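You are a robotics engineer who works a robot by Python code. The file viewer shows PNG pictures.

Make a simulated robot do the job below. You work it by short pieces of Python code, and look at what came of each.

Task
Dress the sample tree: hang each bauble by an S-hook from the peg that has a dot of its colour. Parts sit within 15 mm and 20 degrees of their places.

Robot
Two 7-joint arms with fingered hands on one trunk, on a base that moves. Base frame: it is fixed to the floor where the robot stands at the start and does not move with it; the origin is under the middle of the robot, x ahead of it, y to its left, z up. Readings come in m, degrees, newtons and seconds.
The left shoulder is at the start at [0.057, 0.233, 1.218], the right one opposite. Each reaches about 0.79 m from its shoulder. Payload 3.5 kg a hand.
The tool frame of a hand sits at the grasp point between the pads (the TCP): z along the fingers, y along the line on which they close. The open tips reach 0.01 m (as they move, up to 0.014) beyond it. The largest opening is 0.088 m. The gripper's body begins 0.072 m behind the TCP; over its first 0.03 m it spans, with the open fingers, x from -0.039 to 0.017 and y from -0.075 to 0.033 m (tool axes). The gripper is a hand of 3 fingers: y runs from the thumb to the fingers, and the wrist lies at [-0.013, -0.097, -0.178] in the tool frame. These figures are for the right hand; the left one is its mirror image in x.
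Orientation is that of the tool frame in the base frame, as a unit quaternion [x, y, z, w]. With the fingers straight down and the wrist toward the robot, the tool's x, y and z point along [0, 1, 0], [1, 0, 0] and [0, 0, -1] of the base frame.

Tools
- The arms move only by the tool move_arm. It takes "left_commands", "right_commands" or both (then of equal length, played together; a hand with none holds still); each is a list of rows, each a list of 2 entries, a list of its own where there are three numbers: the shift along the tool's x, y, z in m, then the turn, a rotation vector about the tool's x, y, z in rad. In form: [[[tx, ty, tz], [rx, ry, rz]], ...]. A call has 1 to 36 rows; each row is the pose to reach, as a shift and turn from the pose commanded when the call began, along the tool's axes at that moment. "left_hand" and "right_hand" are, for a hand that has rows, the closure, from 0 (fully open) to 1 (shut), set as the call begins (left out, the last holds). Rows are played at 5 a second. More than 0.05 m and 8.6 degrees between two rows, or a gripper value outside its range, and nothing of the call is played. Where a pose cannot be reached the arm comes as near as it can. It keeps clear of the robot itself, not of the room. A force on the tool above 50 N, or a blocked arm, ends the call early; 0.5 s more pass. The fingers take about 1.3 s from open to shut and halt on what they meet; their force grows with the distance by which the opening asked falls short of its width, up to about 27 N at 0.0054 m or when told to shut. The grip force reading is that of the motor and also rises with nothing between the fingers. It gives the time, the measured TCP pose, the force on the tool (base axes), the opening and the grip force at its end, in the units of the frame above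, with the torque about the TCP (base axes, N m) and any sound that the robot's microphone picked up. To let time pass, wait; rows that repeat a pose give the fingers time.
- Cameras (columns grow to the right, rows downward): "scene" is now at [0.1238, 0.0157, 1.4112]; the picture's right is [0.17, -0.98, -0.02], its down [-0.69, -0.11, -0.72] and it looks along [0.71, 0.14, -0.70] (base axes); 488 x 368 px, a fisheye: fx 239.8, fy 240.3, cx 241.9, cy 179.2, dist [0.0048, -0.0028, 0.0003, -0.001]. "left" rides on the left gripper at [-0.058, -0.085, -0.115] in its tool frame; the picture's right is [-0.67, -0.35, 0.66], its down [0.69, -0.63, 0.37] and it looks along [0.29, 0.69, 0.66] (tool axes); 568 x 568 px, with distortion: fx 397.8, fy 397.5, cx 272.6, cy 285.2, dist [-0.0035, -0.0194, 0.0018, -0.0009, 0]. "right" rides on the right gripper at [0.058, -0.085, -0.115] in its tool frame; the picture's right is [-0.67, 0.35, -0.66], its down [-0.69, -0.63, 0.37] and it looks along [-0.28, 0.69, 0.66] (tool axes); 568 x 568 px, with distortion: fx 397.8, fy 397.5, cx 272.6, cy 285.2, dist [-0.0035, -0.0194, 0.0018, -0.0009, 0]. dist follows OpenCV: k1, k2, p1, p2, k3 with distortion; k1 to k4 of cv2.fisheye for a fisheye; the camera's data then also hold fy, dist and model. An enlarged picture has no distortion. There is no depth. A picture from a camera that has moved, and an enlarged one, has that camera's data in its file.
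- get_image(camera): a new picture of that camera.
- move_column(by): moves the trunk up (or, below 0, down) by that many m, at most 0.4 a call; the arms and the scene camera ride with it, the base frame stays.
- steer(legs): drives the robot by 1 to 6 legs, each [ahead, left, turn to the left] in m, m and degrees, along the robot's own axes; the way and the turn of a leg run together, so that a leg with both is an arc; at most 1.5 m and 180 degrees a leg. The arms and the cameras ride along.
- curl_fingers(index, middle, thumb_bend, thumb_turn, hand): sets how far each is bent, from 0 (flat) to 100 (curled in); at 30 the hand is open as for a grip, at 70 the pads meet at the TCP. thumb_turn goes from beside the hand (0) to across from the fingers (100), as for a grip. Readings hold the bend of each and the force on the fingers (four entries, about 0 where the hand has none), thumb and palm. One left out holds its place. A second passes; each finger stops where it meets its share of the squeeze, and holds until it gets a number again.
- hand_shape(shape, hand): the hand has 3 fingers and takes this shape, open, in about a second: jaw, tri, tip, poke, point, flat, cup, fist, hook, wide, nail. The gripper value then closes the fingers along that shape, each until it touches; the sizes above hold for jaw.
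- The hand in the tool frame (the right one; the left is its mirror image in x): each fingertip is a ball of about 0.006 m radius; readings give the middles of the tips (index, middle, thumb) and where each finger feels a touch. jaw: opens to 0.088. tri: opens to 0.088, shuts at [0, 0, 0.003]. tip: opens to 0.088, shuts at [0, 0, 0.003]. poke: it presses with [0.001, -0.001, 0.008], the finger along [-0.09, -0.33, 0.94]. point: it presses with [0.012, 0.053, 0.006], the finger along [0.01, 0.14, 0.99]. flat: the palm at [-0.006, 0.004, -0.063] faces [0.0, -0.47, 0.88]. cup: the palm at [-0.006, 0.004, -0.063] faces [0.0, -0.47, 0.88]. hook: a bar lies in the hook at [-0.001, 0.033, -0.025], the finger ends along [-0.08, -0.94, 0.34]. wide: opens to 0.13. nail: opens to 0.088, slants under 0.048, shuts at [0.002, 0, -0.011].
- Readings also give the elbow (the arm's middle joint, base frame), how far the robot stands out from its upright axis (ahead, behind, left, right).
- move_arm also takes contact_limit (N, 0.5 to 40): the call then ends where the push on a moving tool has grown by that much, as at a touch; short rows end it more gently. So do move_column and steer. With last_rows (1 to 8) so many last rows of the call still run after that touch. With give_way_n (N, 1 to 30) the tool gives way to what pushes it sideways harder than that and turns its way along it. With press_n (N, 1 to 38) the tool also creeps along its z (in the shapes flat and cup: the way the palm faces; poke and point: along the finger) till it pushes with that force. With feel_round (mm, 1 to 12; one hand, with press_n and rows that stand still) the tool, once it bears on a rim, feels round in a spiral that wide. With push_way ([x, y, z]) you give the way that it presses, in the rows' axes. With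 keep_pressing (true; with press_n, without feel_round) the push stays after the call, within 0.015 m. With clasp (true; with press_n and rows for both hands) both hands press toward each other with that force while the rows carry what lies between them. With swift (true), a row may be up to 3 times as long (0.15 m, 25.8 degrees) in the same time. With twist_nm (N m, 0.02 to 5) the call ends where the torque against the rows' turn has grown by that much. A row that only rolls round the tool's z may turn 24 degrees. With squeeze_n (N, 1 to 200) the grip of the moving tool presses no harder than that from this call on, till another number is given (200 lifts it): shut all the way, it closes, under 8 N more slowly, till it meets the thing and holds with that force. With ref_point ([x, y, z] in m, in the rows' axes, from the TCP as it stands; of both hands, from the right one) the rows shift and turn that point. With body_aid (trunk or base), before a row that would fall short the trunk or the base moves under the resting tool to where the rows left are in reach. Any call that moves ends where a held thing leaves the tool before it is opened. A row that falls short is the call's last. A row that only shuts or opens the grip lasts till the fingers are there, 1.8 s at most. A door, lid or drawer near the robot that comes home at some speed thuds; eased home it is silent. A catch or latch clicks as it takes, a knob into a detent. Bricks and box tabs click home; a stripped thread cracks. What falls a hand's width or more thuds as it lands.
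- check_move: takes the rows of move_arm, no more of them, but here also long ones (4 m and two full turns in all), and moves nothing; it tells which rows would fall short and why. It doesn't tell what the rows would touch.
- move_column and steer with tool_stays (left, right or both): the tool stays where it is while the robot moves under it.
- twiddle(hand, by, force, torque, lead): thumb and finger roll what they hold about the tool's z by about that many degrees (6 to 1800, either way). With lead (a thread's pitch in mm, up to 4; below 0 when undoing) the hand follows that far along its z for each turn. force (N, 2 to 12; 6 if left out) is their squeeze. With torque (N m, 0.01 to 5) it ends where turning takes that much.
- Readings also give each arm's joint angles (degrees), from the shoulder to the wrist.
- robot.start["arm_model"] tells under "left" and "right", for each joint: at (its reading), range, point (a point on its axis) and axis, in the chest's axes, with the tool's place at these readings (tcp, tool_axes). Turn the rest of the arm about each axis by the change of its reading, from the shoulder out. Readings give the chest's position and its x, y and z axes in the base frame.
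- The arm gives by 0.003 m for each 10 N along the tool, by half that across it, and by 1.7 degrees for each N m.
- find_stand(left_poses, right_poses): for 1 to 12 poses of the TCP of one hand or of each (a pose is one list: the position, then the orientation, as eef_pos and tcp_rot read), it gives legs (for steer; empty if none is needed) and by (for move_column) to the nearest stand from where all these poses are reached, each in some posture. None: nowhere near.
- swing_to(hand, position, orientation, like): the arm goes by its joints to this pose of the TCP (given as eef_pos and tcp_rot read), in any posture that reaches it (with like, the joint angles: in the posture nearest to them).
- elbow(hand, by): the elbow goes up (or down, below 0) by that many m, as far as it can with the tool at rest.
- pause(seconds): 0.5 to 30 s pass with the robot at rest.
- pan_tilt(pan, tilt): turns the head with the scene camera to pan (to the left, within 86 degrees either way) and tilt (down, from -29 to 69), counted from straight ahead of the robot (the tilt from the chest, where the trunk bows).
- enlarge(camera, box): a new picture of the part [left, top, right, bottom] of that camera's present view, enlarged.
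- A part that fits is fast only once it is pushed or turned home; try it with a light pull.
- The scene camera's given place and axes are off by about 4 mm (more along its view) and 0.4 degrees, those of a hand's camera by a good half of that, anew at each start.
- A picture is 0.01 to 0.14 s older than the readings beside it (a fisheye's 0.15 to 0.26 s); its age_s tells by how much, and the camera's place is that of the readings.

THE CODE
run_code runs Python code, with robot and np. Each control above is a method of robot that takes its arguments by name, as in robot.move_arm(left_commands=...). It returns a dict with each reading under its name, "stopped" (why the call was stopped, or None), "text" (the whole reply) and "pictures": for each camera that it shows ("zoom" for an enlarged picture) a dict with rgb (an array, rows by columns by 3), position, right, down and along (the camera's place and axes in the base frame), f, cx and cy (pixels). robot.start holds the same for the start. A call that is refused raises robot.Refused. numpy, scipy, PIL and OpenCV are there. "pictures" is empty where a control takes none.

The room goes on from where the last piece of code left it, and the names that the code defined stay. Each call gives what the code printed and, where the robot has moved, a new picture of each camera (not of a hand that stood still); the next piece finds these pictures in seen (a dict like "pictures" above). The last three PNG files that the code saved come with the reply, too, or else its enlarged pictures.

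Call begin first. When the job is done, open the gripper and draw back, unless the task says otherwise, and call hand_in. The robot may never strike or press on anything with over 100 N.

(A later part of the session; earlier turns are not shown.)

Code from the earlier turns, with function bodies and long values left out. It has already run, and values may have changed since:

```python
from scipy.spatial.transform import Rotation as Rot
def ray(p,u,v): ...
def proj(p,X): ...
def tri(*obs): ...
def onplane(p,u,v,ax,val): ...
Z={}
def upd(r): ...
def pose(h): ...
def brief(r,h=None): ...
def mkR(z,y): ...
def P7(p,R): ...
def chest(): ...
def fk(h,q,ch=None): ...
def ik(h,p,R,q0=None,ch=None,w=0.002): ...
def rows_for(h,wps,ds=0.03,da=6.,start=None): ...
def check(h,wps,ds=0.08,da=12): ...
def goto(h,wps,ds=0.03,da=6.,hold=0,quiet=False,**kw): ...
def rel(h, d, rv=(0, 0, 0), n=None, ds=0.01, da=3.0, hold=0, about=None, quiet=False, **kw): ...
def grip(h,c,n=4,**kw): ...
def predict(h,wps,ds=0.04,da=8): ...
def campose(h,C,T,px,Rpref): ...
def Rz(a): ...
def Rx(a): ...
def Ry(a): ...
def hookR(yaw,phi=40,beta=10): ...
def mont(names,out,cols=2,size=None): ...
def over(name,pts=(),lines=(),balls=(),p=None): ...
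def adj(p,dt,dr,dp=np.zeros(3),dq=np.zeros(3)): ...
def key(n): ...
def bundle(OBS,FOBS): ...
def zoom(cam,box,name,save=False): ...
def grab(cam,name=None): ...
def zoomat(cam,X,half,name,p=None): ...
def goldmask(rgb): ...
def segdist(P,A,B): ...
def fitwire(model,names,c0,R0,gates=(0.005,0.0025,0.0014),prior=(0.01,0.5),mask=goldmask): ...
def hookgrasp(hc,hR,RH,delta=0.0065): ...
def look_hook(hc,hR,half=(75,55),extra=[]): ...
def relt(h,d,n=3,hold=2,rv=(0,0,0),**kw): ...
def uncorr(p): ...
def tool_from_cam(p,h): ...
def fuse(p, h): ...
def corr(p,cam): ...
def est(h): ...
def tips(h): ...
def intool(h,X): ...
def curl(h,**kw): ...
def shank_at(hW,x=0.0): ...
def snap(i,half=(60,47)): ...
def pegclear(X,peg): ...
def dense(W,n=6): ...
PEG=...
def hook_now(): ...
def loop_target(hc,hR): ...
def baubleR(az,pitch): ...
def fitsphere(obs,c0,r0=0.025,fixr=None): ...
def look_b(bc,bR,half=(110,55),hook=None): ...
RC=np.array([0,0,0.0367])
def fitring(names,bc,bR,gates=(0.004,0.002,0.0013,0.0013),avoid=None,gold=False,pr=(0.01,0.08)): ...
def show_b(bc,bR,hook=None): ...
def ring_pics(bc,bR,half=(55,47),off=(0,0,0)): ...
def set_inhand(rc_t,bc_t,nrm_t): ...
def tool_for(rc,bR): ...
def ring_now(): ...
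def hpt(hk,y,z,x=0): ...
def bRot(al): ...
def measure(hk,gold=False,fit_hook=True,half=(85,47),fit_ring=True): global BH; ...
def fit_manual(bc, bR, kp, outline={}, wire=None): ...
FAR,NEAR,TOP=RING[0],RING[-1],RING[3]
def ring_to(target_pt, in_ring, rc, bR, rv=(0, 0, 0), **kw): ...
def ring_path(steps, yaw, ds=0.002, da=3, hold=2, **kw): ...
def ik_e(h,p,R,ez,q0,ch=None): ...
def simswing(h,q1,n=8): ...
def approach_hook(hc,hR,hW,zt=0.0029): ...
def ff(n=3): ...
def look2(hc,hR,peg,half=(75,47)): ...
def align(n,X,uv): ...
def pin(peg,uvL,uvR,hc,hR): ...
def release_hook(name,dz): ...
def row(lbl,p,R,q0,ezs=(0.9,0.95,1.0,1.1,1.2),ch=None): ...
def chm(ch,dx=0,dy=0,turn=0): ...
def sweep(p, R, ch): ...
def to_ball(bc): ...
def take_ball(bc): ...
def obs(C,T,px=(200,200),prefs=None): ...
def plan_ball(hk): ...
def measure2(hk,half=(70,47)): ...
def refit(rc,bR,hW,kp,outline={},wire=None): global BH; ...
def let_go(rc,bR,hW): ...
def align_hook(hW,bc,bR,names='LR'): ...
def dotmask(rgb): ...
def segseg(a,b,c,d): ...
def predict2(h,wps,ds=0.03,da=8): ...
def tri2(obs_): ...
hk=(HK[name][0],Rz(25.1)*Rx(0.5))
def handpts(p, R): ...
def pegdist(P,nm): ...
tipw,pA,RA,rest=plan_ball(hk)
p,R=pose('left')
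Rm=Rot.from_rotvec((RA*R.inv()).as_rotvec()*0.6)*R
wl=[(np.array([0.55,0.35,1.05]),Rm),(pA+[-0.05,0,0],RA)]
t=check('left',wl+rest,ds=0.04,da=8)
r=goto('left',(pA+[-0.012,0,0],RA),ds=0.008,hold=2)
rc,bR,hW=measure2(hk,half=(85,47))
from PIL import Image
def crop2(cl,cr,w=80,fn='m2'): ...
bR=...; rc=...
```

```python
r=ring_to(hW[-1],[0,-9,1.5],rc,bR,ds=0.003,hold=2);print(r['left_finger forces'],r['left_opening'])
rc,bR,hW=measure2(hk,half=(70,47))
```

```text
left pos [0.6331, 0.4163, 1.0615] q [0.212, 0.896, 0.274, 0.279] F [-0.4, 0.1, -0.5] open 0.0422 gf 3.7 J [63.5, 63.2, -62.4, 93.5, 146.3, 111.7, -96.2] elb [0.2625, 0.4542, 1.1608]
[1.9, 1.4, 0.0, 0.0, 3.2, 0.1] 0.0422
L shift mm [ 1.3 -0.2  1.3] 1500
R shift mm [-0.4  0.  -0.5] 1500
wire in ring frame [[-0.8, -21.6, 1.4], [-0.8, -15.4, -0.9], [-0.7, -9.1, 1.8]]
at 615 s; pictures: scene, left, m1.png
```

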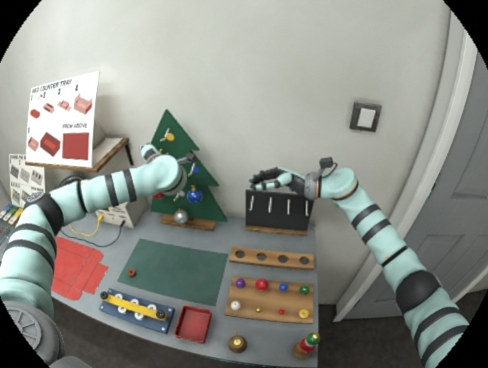

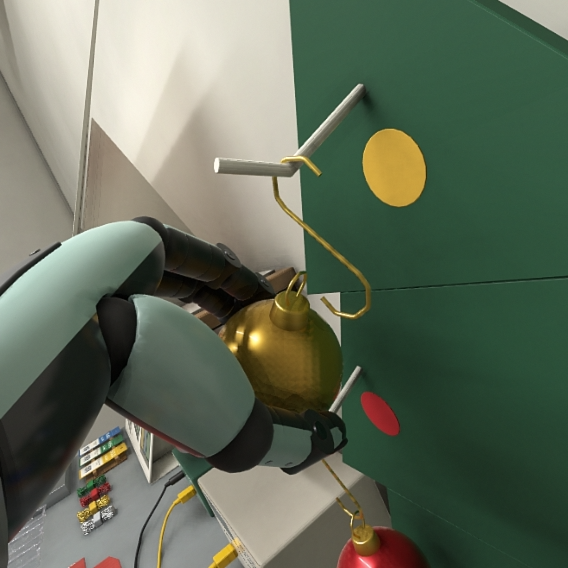

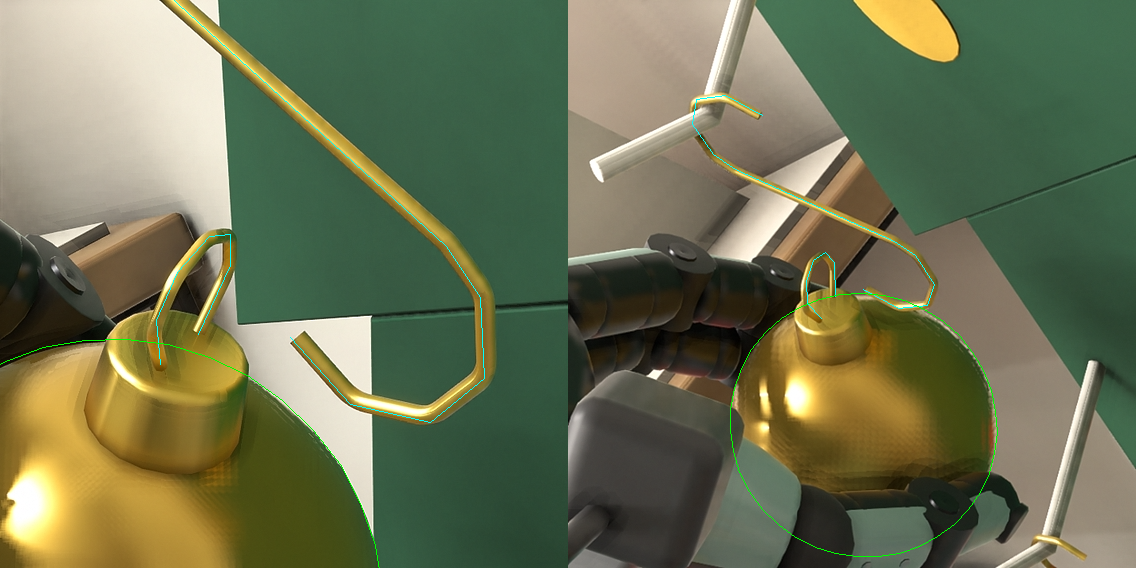

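```python
yaw=bR.as_euler('ZYX',degrees=True)[0];print(bR.as_euler('ZYX',degrees=True))
r=ring_path([(hW[-1],[0,-2,1.0],44),(hW[-1],[0,3,1.0],44),(hW[-2],[0,0,0],42)],yaw);print(r['left_finger forces'],r['left_opening'])
rc,bR,hW=measure2(hk,half=(60,47))
mont(['L','R'],'m2')
```

```text
[25.2513 -0.929  43.3711]
left pos [0.6382, 0.4062, 1.0496] q [0.208, 0.901, 0.261, 0.278] F [0.1, 0.4, -0.3] open 0.0422 gf 3.9 J [63.3, 60.9, -62.2, 92.1, 146.4, 112.0, -95.7] elb [0.2666, 0.4481, 1.1559]
[1.9, 1.5, 0.0, 0.0, 3.2, 0.0] 0.0422
L shift mm [ 0.7 -0.1  1. ] 1500
R shift mm [-0.5 -0.  -0.6] 1500
wire in ring frame [[-0.5, -6.8, 2.0], [-0.4, -0.5, -0.2], [-0.4, 5.7, 2.7]]
at 618 s; pictures: scene, left, m1.png, m2.png
```

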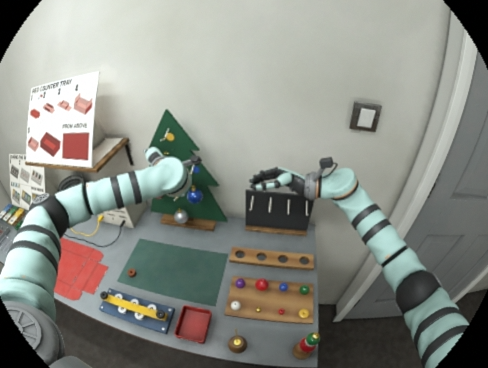

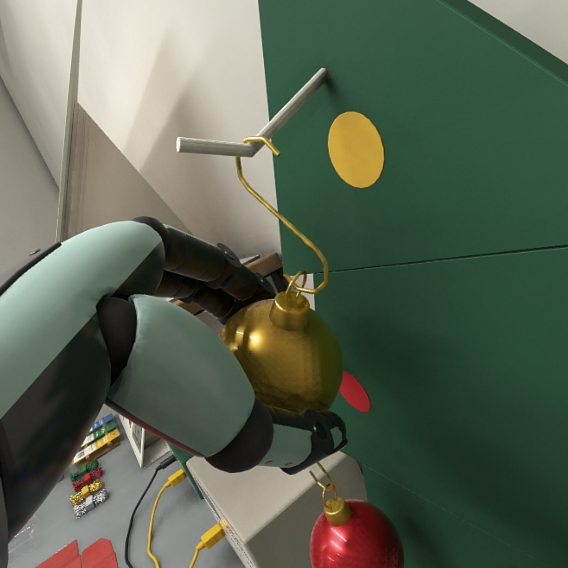

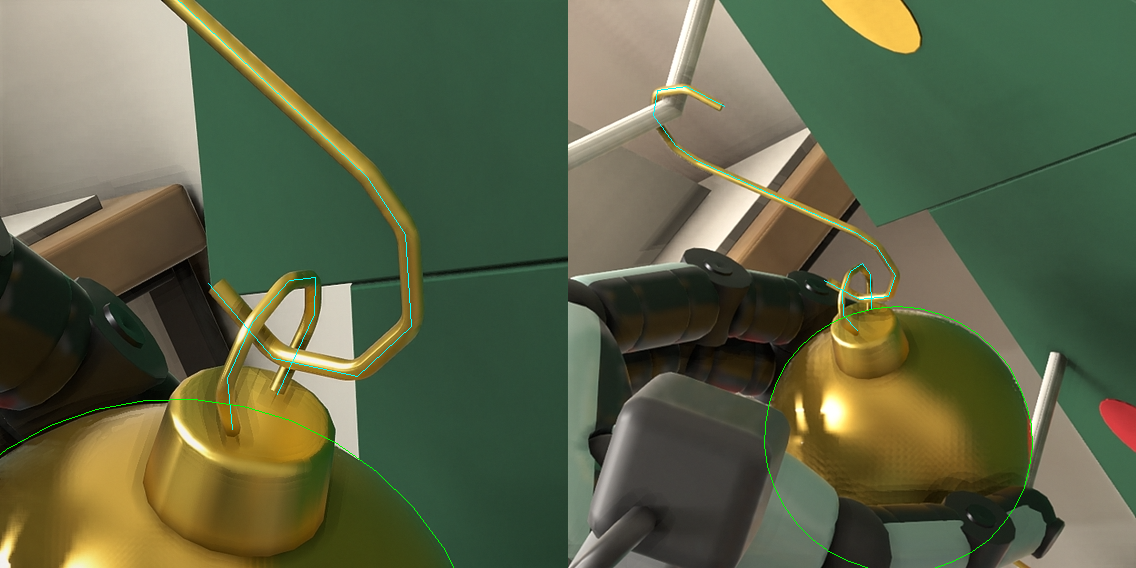

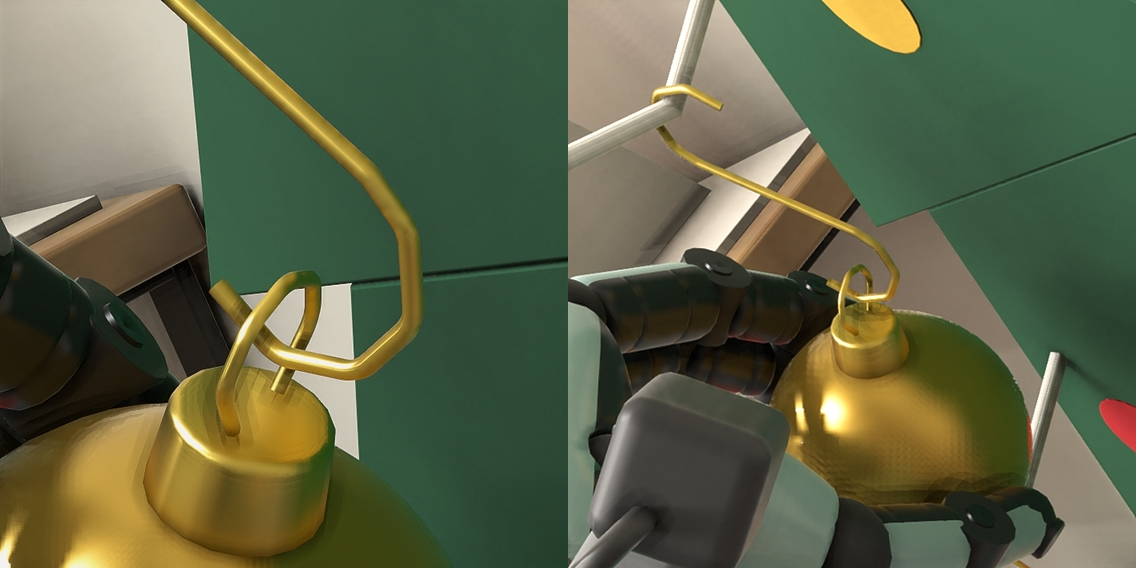

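```python
steps=[((hW[-2]+hW[-3])/2,[0,0,0.5],22),(hW[-3],[0,0,1],0)]
wps=[tool_for(np.array(X)-(Rz(yaw)*Rx(al)).apply(np.array(inr)/1000.),Rz(yaw)*Rx(al)) for X,inr,al in steps]
t=check('left',wps,ds=0.004,da=4);print(t)
if t.startswith('every row'):
    r=ring_path(steps,yaw,da=2.5);print(r['left_finger forces'],r['left_opening'])
    rc,bR,hW=measure2(hk,half=(60,47))
    mont(['L','R'],'m2')
```

```text
every row is in reach
left fingertips at the last pose, as now bent (base frame): [[0.66, 0.402, 1.042], [0.653, 0.403, 1.03], [0.65, 0.347, 1.038]]
left pos [0.6507, 0.376, 1.0397] q [0.065, 0.88, -0.015, 0.47] F [-0.4, -0.9, 0.0] open 0.0427 gf 4.0 J [43.4, 49.9, -27.3, 94.6, 153.1, 95.1, -74.7] elb [0.2376, 0.4333, 1.065]
[1.2, 1.8, 0.0, 0.0, 3.2, 0.0] 0.0427
L shift mm [0.1 0.9 1.2] 1500
R shift mm [-0.5 -0.  -0.6] 1500
wire in ring frame [[1.4, -0.5, -0.4], [1.4, 5.6, 2.1], [1.5, 8.3, 8.4]]
at 622 s; pictures: scene, left, m1.png, m2.png
```

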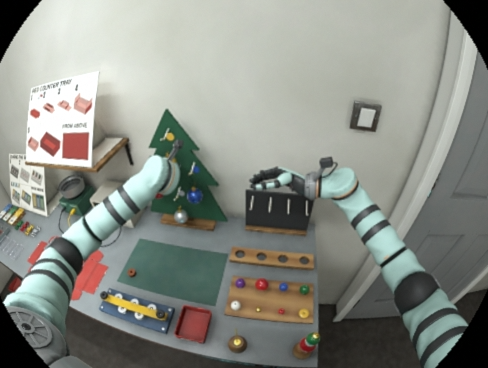

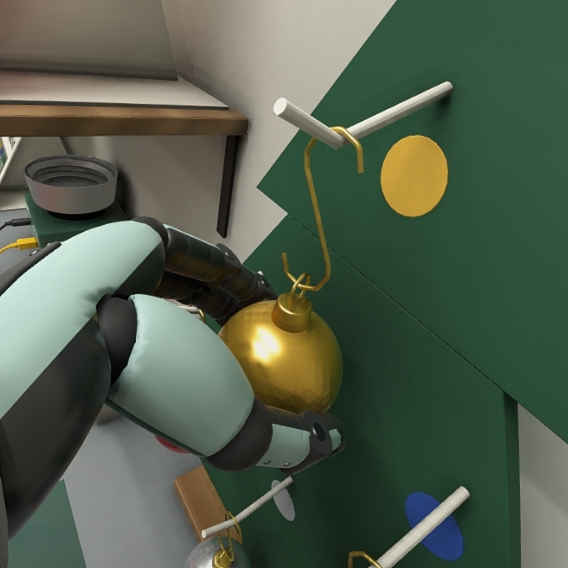

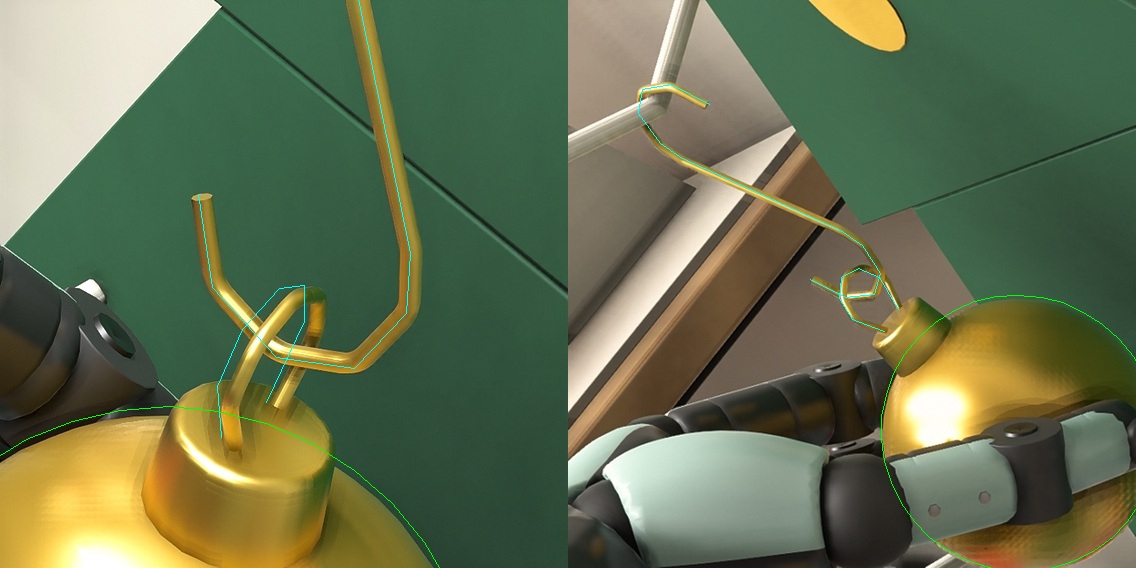

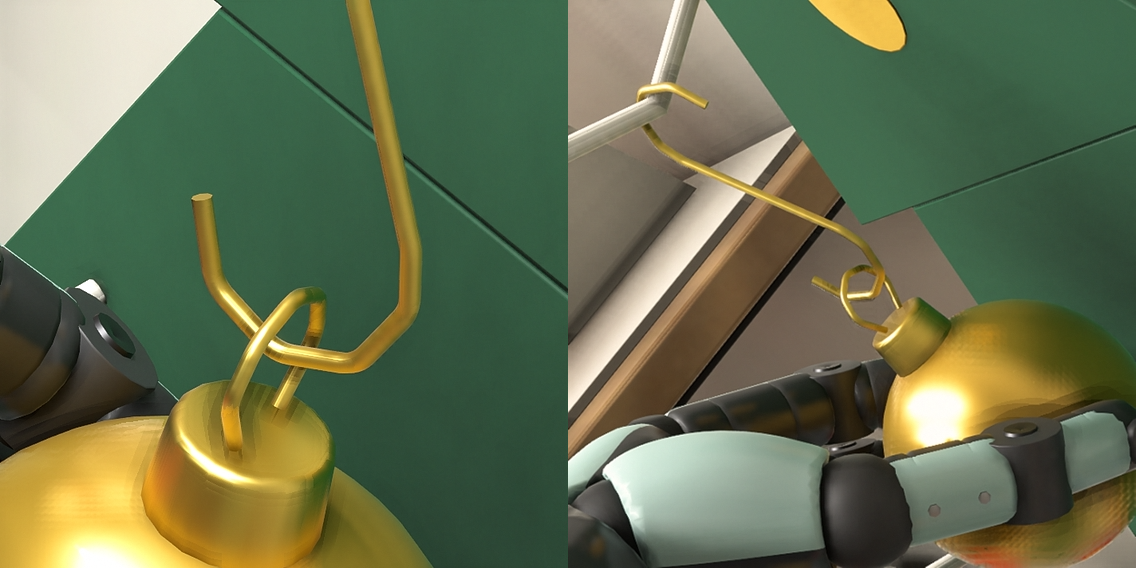

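```python
rc,bR=refit(rc,bR,hW,[('L',NEAR,233,452),('L',FAR,280,406),('R',NEAR,317,332),('R',FAR,333,310)],
 {'L':[(130,416),(20,450),(380,500),(425,560)],'R':[(440,300),(520,322),(560,365),(316,430),(322,395),(430,565)]},
 {'L':[(233,400),(250,358),(275,315),(305,294),(318,315),(300,362)],'R':[(277,295),(281,275),(296,267),(312,272),(290,318)]})
let_go(rc,bR,hW)
```

```text
ball [0.6455 0.3776 1.0407] zyx [25.8  0.4  1.6] res [-0.3 -1.8 -1.   1.2  1.5 -0.9  0.3 -0.8 -0.1 -0.3  0.4 -0.1 -0.3 -1.  -2.2 -0.8 -0.9 -2.3  0.4  0.2  1.   0.7  0.2  0.1  0.8  0.8  0.1  1.3  0. ]
in hand [-28.2595   0.8766 -24.6864] [ 2.6316  0.3706 -4.878 ] wire in ring frame [[1.4, 0.5, -0.3], [1.4, 6.8, 2.1], [1.4, 9.6, 8.3]]
left pos [0.6523, 0.3769, 1.0364] q [0.065, 0.88, -0.015, 0.47] F [0.1, 0.0, -0.1] open 0.0427 gf 4.1 J [43.1, 49.5, -27.3, 93.9, 153.0, 94.1, -74.2] elb [0.2337, 0.4334, 1.0655]
L shift mm [-0.4  0.9  0.7] 1500
R shift mm [-1.2  0.1 -1. ] 1500
wire in ring frame [[0.1, -0.4, 4.6], [0.2, 5.9, 7.0], [0.2, 8.7, 13.2]]
left open 0.0511 gf 0.0 ff [0.0, 0.0, 0.0, 0.0, 0.1, 0.0] tips [[-0.0048, 0.0315, 0.0032], [0.0086, 0.0318, 0.0033], [-0.0002, -0.0312, 0.0026]] bend [47.0, 47.0, 47.0, 100.0] None
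left open 0.0632 gf 0.0 ff [0.0, 0.1, 0.0, 0.0, 0.0, 0.0] tips [[-0.0053, 0.0373, 0.0029], [0.009, 0.0369, 0.003], [-0.0005, -0.0378, 0.0031]] bend [42.0, 41.0, 41.0, 99.0] None
at 628 s; pictures: scene, left, m1.png, m2.png
```

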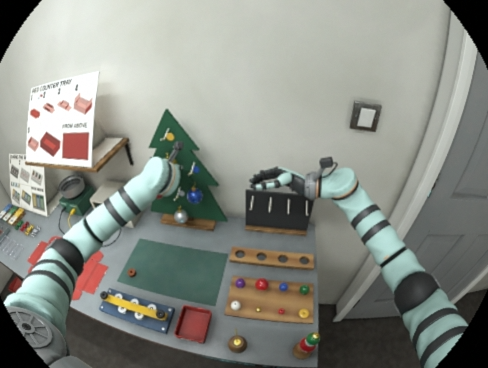

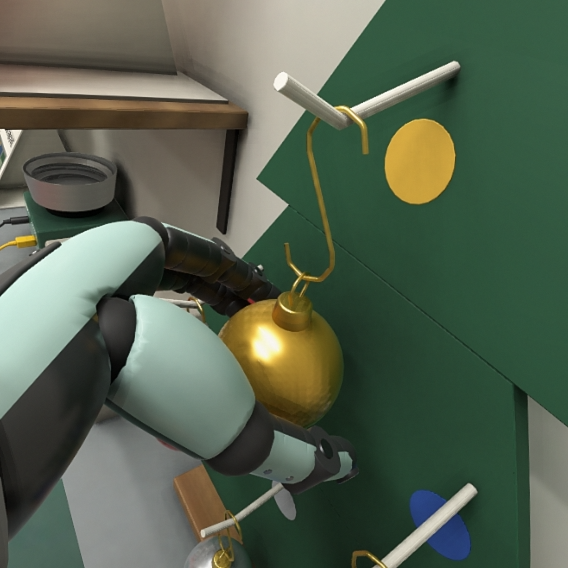

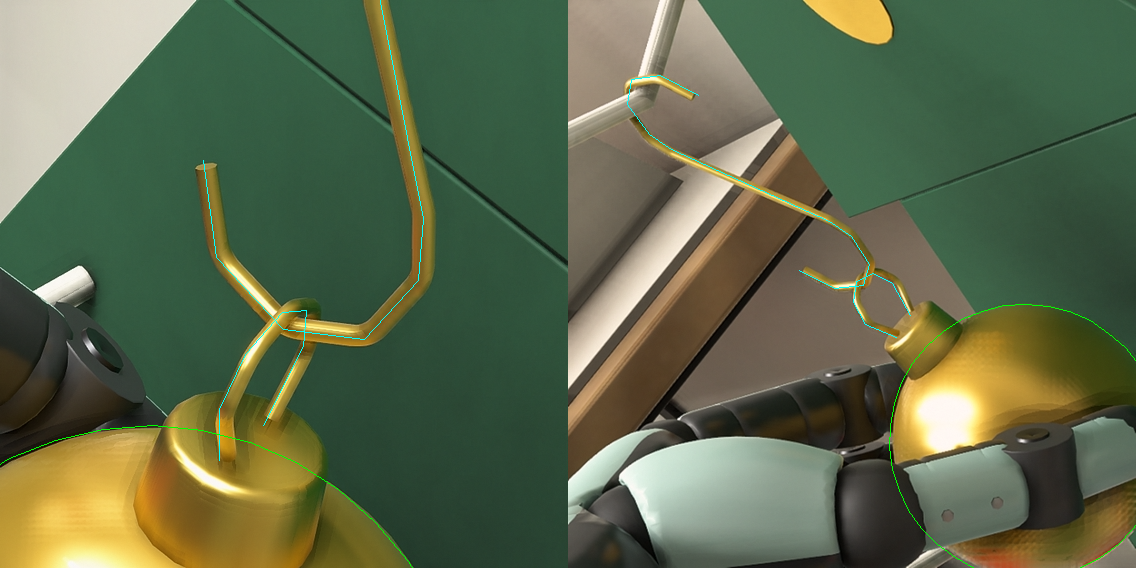

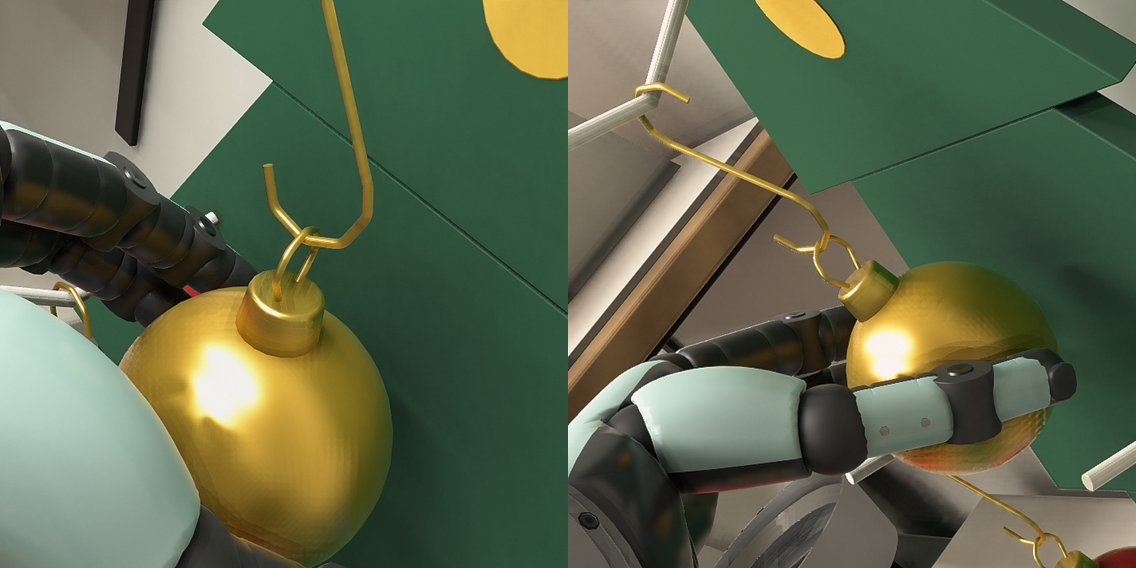

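```python
p,R=pose('left')
wl=[(p+R.apply([0,0,-0.075]),R)]
t=check('left',wl,ds=0.01);print(t);print(wl[0][0])
if t.startswith('every row'):
    relt('left',[0,0,-0.075],n=12,hold=1)
```

```text
every row is in reach
left fingertips at the last pose, as now bent (base frame): [[0.6, 0.42, 1.08], [0.592, 0.422, 1.068], [0.588, 0.346, 1.073]]
[0.5905 0.3836 1.078 ]
left pos [0.5897, 0.384, 1.0759] q [0.065, 0.881, -0.017, 0.469] F [-0.6, 0.0, -0.3] open 0.0632 gf 0.1 J [36.8, 56.8, -20.6, 111.2, 152.5, 107.3, -81.4] elb [0.2023, 0.469, 1.0776]
at 630 s; pictures: scene, left
```

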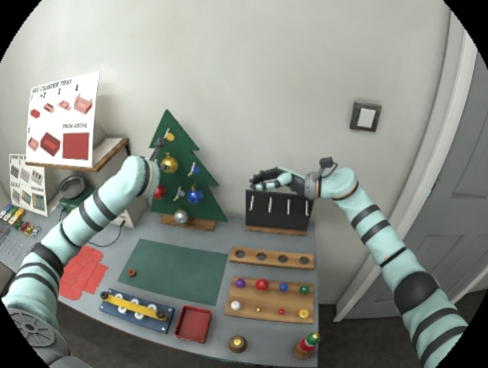

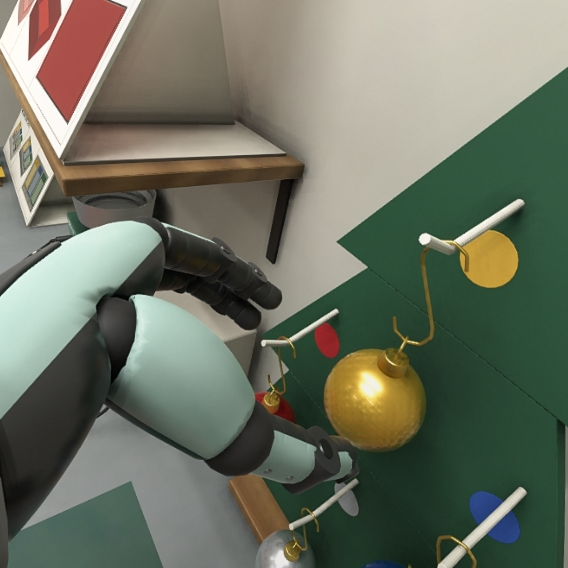

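```python
p,R=pose('left')
for tgt in ([0.47,0.45,1.02],[0.49,0.44,1.03],[0.50,0.42,1.05]):
    wl=[(p+[-0.05,0,0],R),(np.array(tgt),R)]
    t=check('left',wl,ds=0.03);print(tgt,t)
    if t.startswith('every row'):
        goto('left',wl,ds=0.015,hold=1);grip('left',0.0,n=5);break
r=upd(robot.pause(seconds=3))
obs([0.42,-0.02,1.12],np.array([0.645,0.378,0.99]),px=(230,130))
```

```text
[0.47, 0.45, 1.02] every row is in reach
left fingertips at the last pose, as now bent (base frame): [[0.48, 0.486, 1.024], [0.473, 0.488, 1.012], [0.468, 0.412, 1.017]]
left pos [0.4691, 0.4515, 1.0204] q [0.065, 0.88, -0.018, 0.47] F [0.3, -0.7, 0.3] open 0.0632 gf 0.0 J [0.3, 63.6, -0.3, 128.3, 157.6, 92.7, -70.9] elb [0.0565, 0.5085, 1.0597]
 err mm [-0.9  1.5  0.4] deg 0.19
left open 0.0823 gf 0.1 ff [0.0, 0.0, 0.0, 0.0, 0.0, 0.0] tips [[-0.0047, 0.0472, 0.0028], [0.0095, 0.0499, 0.0035], [-0.0003, -0.0502, 0.0008]] bend [31.0, 30.0, 34.0, 98.0] None
roll 0
right pos [0.4304, 0.0988, 1.0185] q [0.474, 0.61, 0.247, -0.585] F [0.3, 0.1, 0.8] open 0.0076 gf 0.0 J [45.6, 27.2, -42.7, 99.8, -109.1, 47.8, -131.9] elb [0.263, -0.3278, 1.0084]
 err mm [ 0.303   0.8985 -2.448 ] deg 0.49
at 640 s; pictures: scene, right, left
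```

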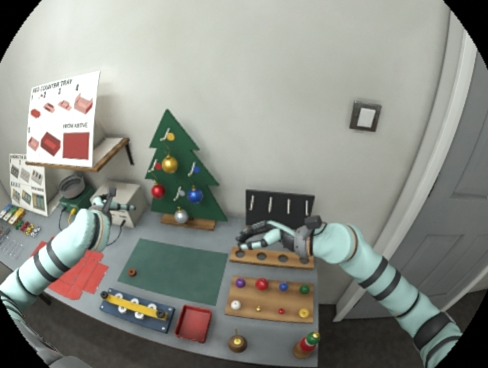

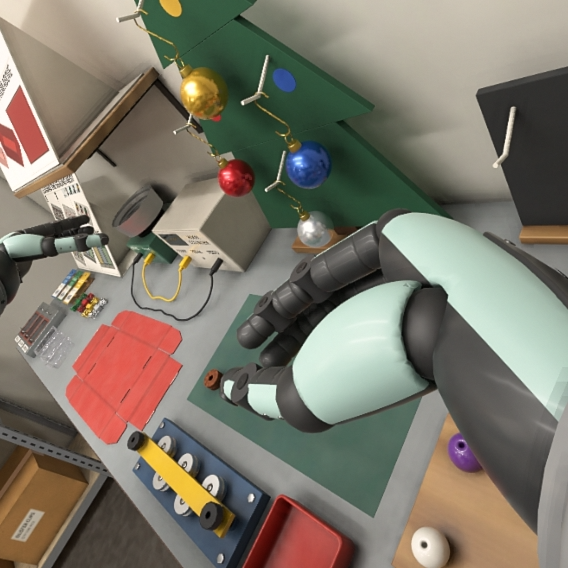

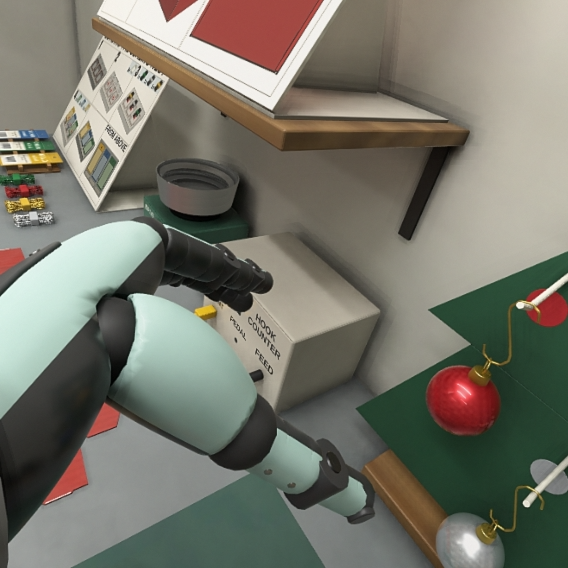

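```python
ims=[]
for nm in ('gold','red','blue','silver'):
    c=PEG[nm][1]+[0,0,-0.045]
    try:
        zoomat('right',c,62,'V'+nm);ims.append(Z['V'+nm]['rgb'])
    except Exception as e: print(nm,e)
ims=[np.array(Image.fromarray(i).resize((560,560))) for i in ims]
Image.fromarray(np.concatenate([np.concatenate(ims[:2],1),np.concatenate(ims[2:4],1)],0)).save('m1.png')
r=robot.enlarge(camera='scene',box=[110,100,270,235]);Image.fromarray(r['pictures']['zoom']['rgb']).resize((976,736),Image.BICUBIC).save('m2.png')
```

```text
at 640 s; pictures: m1.png, m2.png
```

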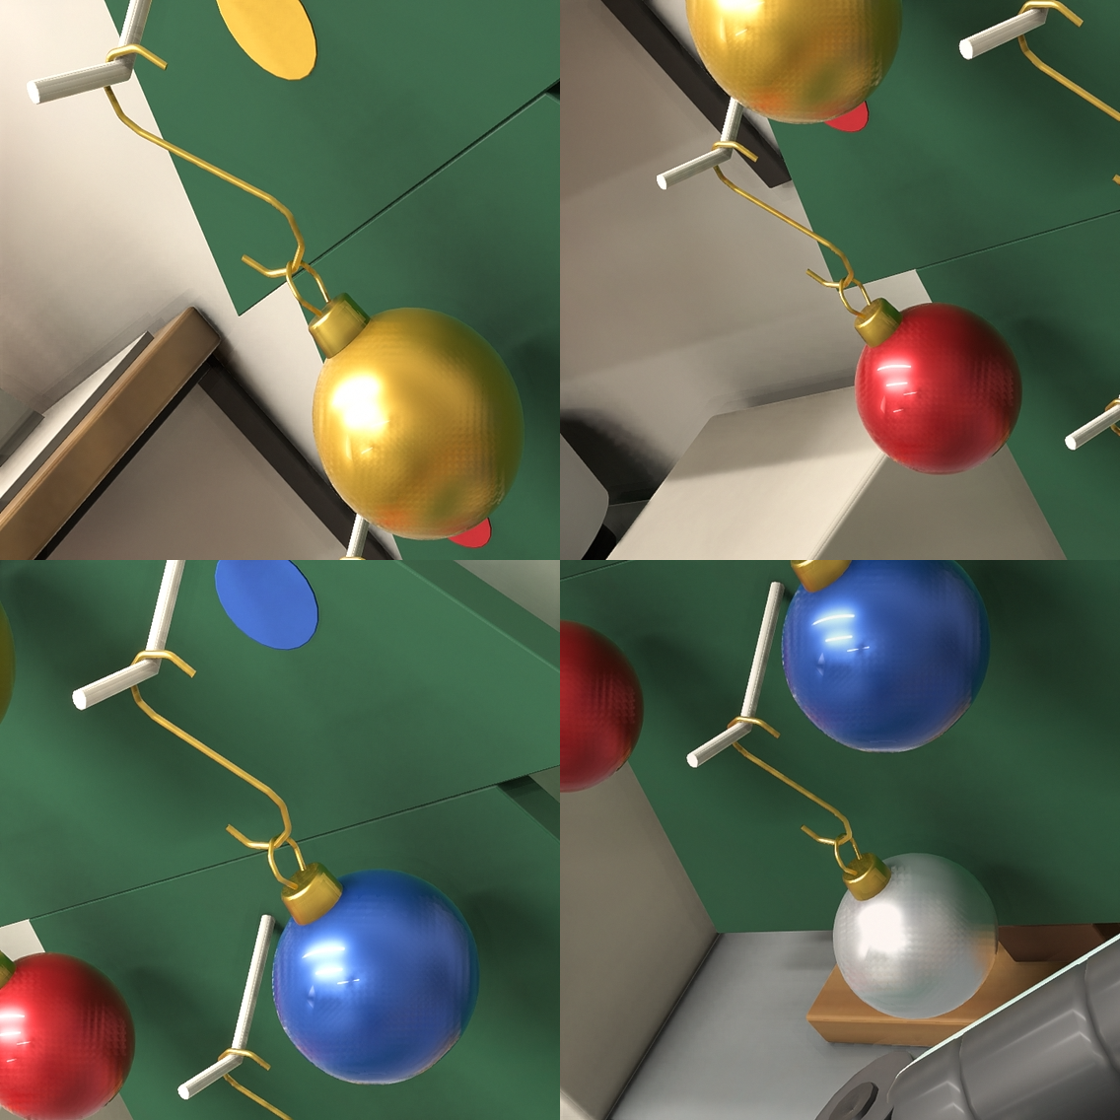

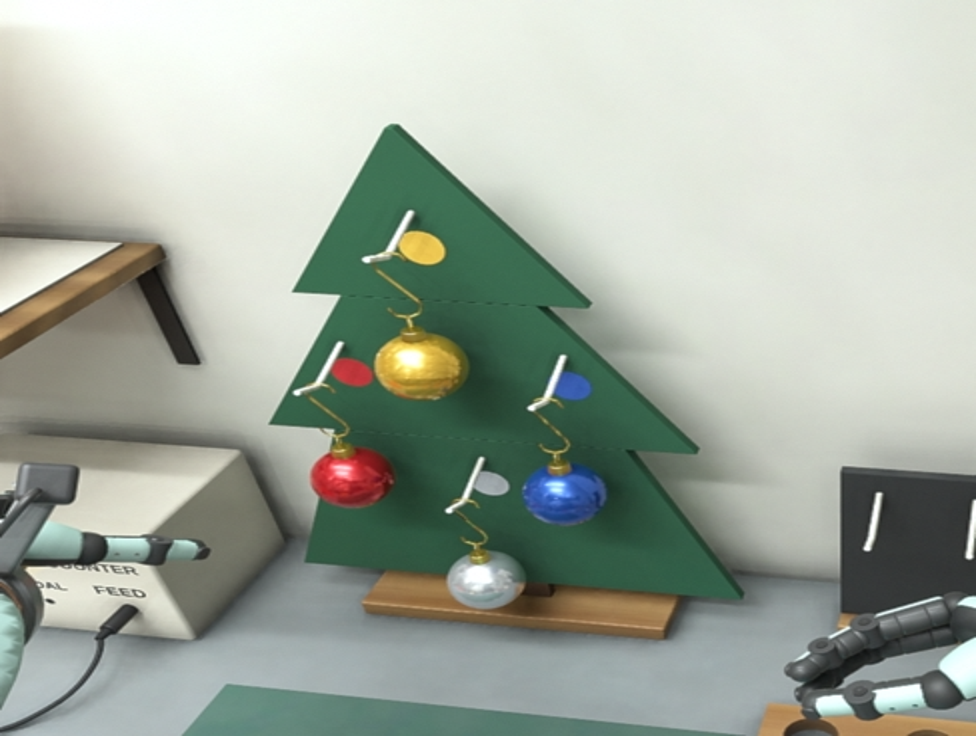

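```python
p,R=pose('right')
for tgt in ([0.42,-0.22,1.06],[0.43,-0.15,1.06],[0.43,-0.08,1.06]):
    wl=[(np.array(tgt),R)]
    t=check('right',wl,ds=0.03);print(tgt,t)
    if t.startswith('every row'):
        goto('right',wl,ds=0.02,hold=1);break
r=upd(robot.hand_shape(shape='jaw',hand='right'));grip('right',0.0,n=6)
r=upd(robot.pause(seconds=5));print(r['text'][:1500])
now=robot.get_image(camera='scene')['pictures']['scene']
st=robot.start['pictures']['scene']
print(st['position'],st['along'],now['position'],now['along'])
Image.fromarray(np.concatenate([st['rgb'],now['rgb']],1)).resize((1952,736),Image.BICUBIC).save('m1.png')
```

```text
[0.42, -0.22, 1.06] every row is in reach
right fingertips at the last pose, as now bent (base frame): [[0.429, -0.213, 1.062], [0.427, -0.217, 1.049], [0.41, -0.223, 1.063]]
right pos [0.4189, -0.2204, 1.0615] q [0.481, 0.601, 0.248, -0.588] F [-0.1, 0.0, 0.0] open 0.0076 gf 0.1 J [21.0, 55.1, -3.9, 100.4, -82.5, 84.9, -172.3] elb [0.1418, -0.4794, 1.0411]
 err mm [-1.1 -0.4  1.5] deg 1.36
right open 0.0806 gf 0.1 ff [0.0, 0.0, 0.0, 0.0, 0.0, 0.0] tips [[0.0044, 0.0487, 0.0019], [-0.0084, 0.0495, 0.0026], [-0.0003, -0.0501, 0.0007]] bend [31.0, 30.0, 34.0, 98.0] None
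clock: 651.5
left_eef_pos: [0.471, 0.4492, 1.0207]
left_tcp_rot: [0.064, 0.88, -0.018, 0.47]
left_contact_force: [0.2, -0.1, -0.3]
left_mean force: [0.03, -0.07, -0.03]
left_moment: [0.01, 0.0, 0.02]
left_opening: 0.0823
left_gripper_force: 0.0
left_shape: jaw
left_bend: [31.0, 30.0, 34.0, 98.0]
left_finger forces: [0.0, 0.0, 0.0, 0.0, 0.0, 0.0]
left_fingertips: [[-0.0047, 0.0472, 0.0028], [0.0095, 0.0499, 0.0035], [-0.0003, -0.0502, 0.0008]]
left_joint angles: [0.5, 63.6, -0.3, 128.1, 157.7, 92.9, -71.0]
left_elbow: [0.0558, 0.5091, 1.0611]
right_eef_pos: [0.419, -0.2201, 1.0615]
right_tcp_rot: [0.481, 0.601, 0.248, -0.588]
right_contact_force: [-0.4, 0.5, 0.1]
right_mean force: [0.12, 0.06, -0.1]
right_moment: [0.04, 0.02, 0.0]
right_opening: 0.0806
right_gripper_force: 0.1
right_shape: jaw
right_bend: [31.0, 30.0, 34.0, 98.0]
right_finger forces: [0.0, 0.1, 0.1, 0.0, 0.0, 0.0]
right_fingertips: [[0.0044, 0.0487, 0.0019], [-0.0084, 0.0495, 0.0026], [-0.0003, -0.0501, 0.0007]]
right_joint angles: [21.0, 55.1, -3.9, 100.4, -82.5, 84.9, -172.4]
right_elbow: [0.1418, -0.4794, 1.0411]
trunk travel left (down, up): [-0.275, 0.18]
robot x, y, heading: [0.0011, 0.001, 0.2]
stands out: [0.491, 0.262, 0.588, 0.552]
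chest position: [-0.002, 0.0001, 1.1991]
chest axes: [[0.9961, 0.0, -0.0886], [0.0, 1.0, -0.0001], [0.0886, 0.0001, 0.9961]]
head pan, tilt: [13.9, 32.0]
[0.1238 0.0157 1.4112] [ 0.7054  0.1357 -0.6957] [0.1265 0.0219 1.4217] [ 0.7733  0.204  -0.6003]
at 652 s; pictures: scene, right, m1.png
```

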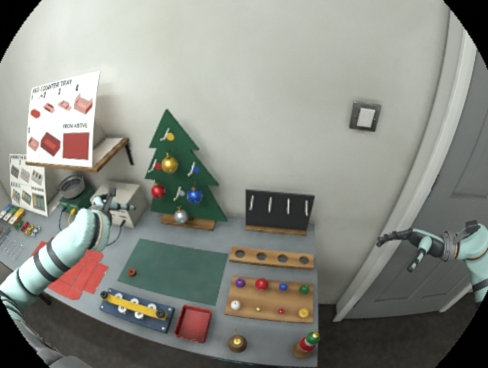

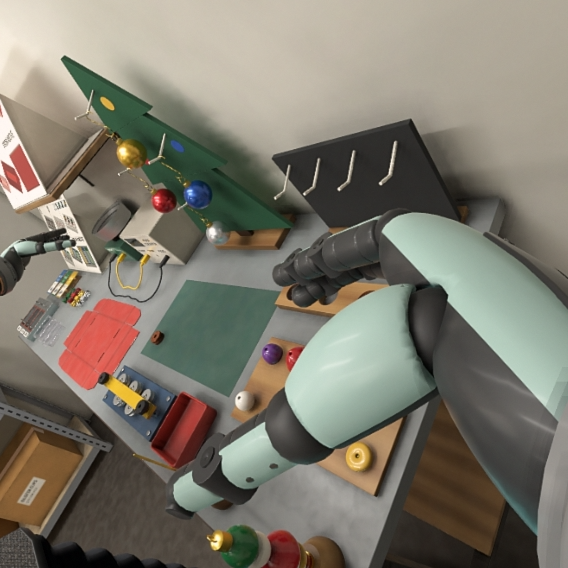

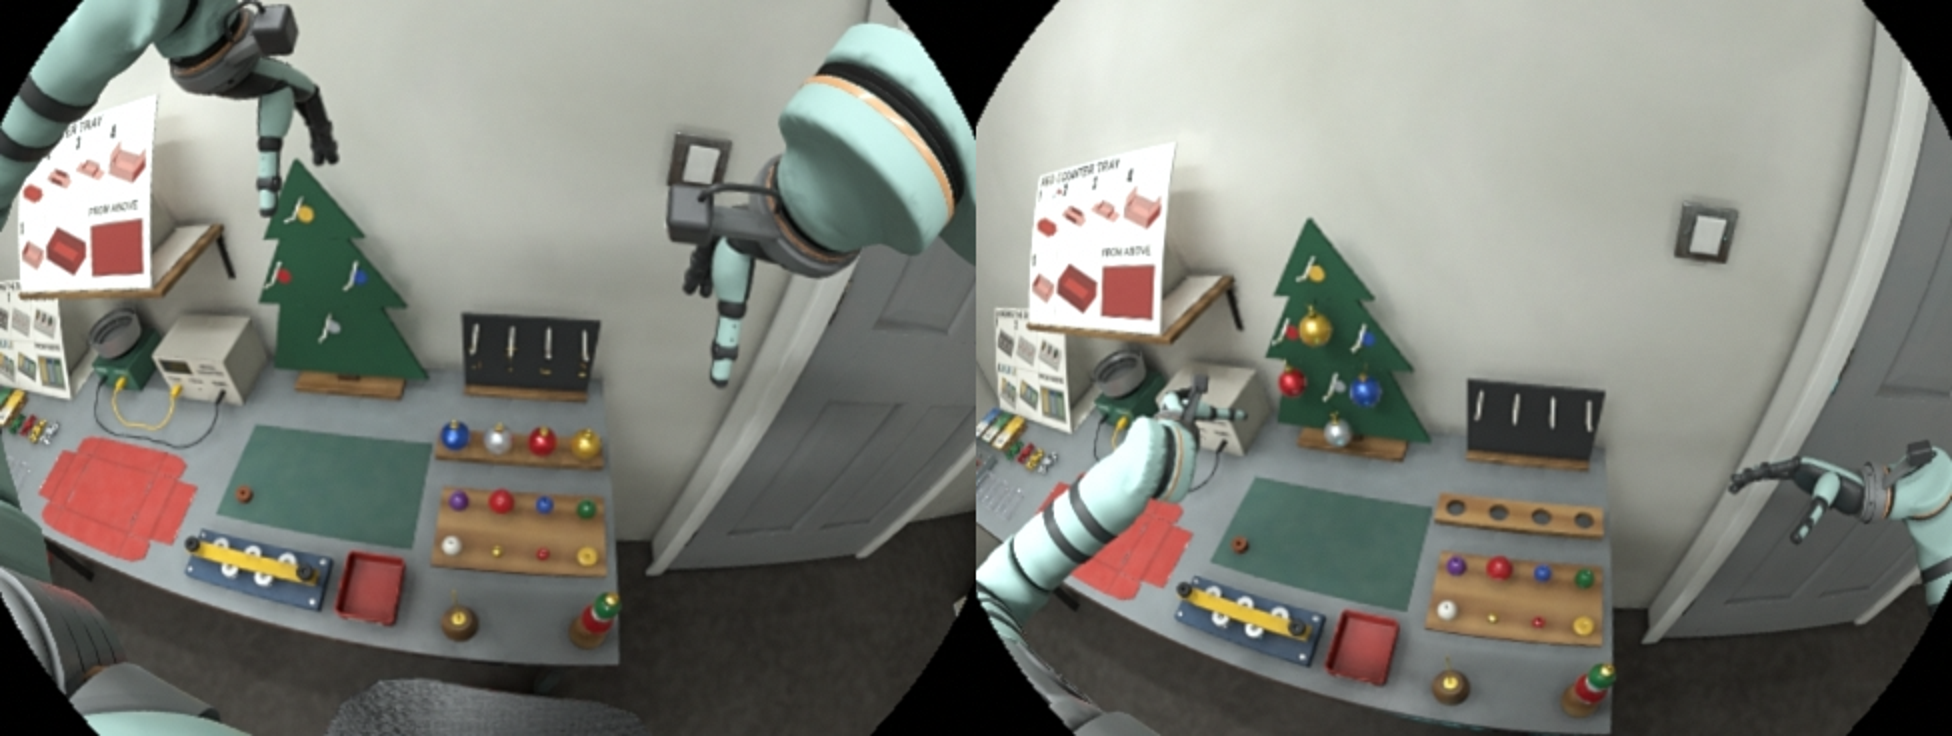

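Request:
hand_in()

```text
Handed in.
```

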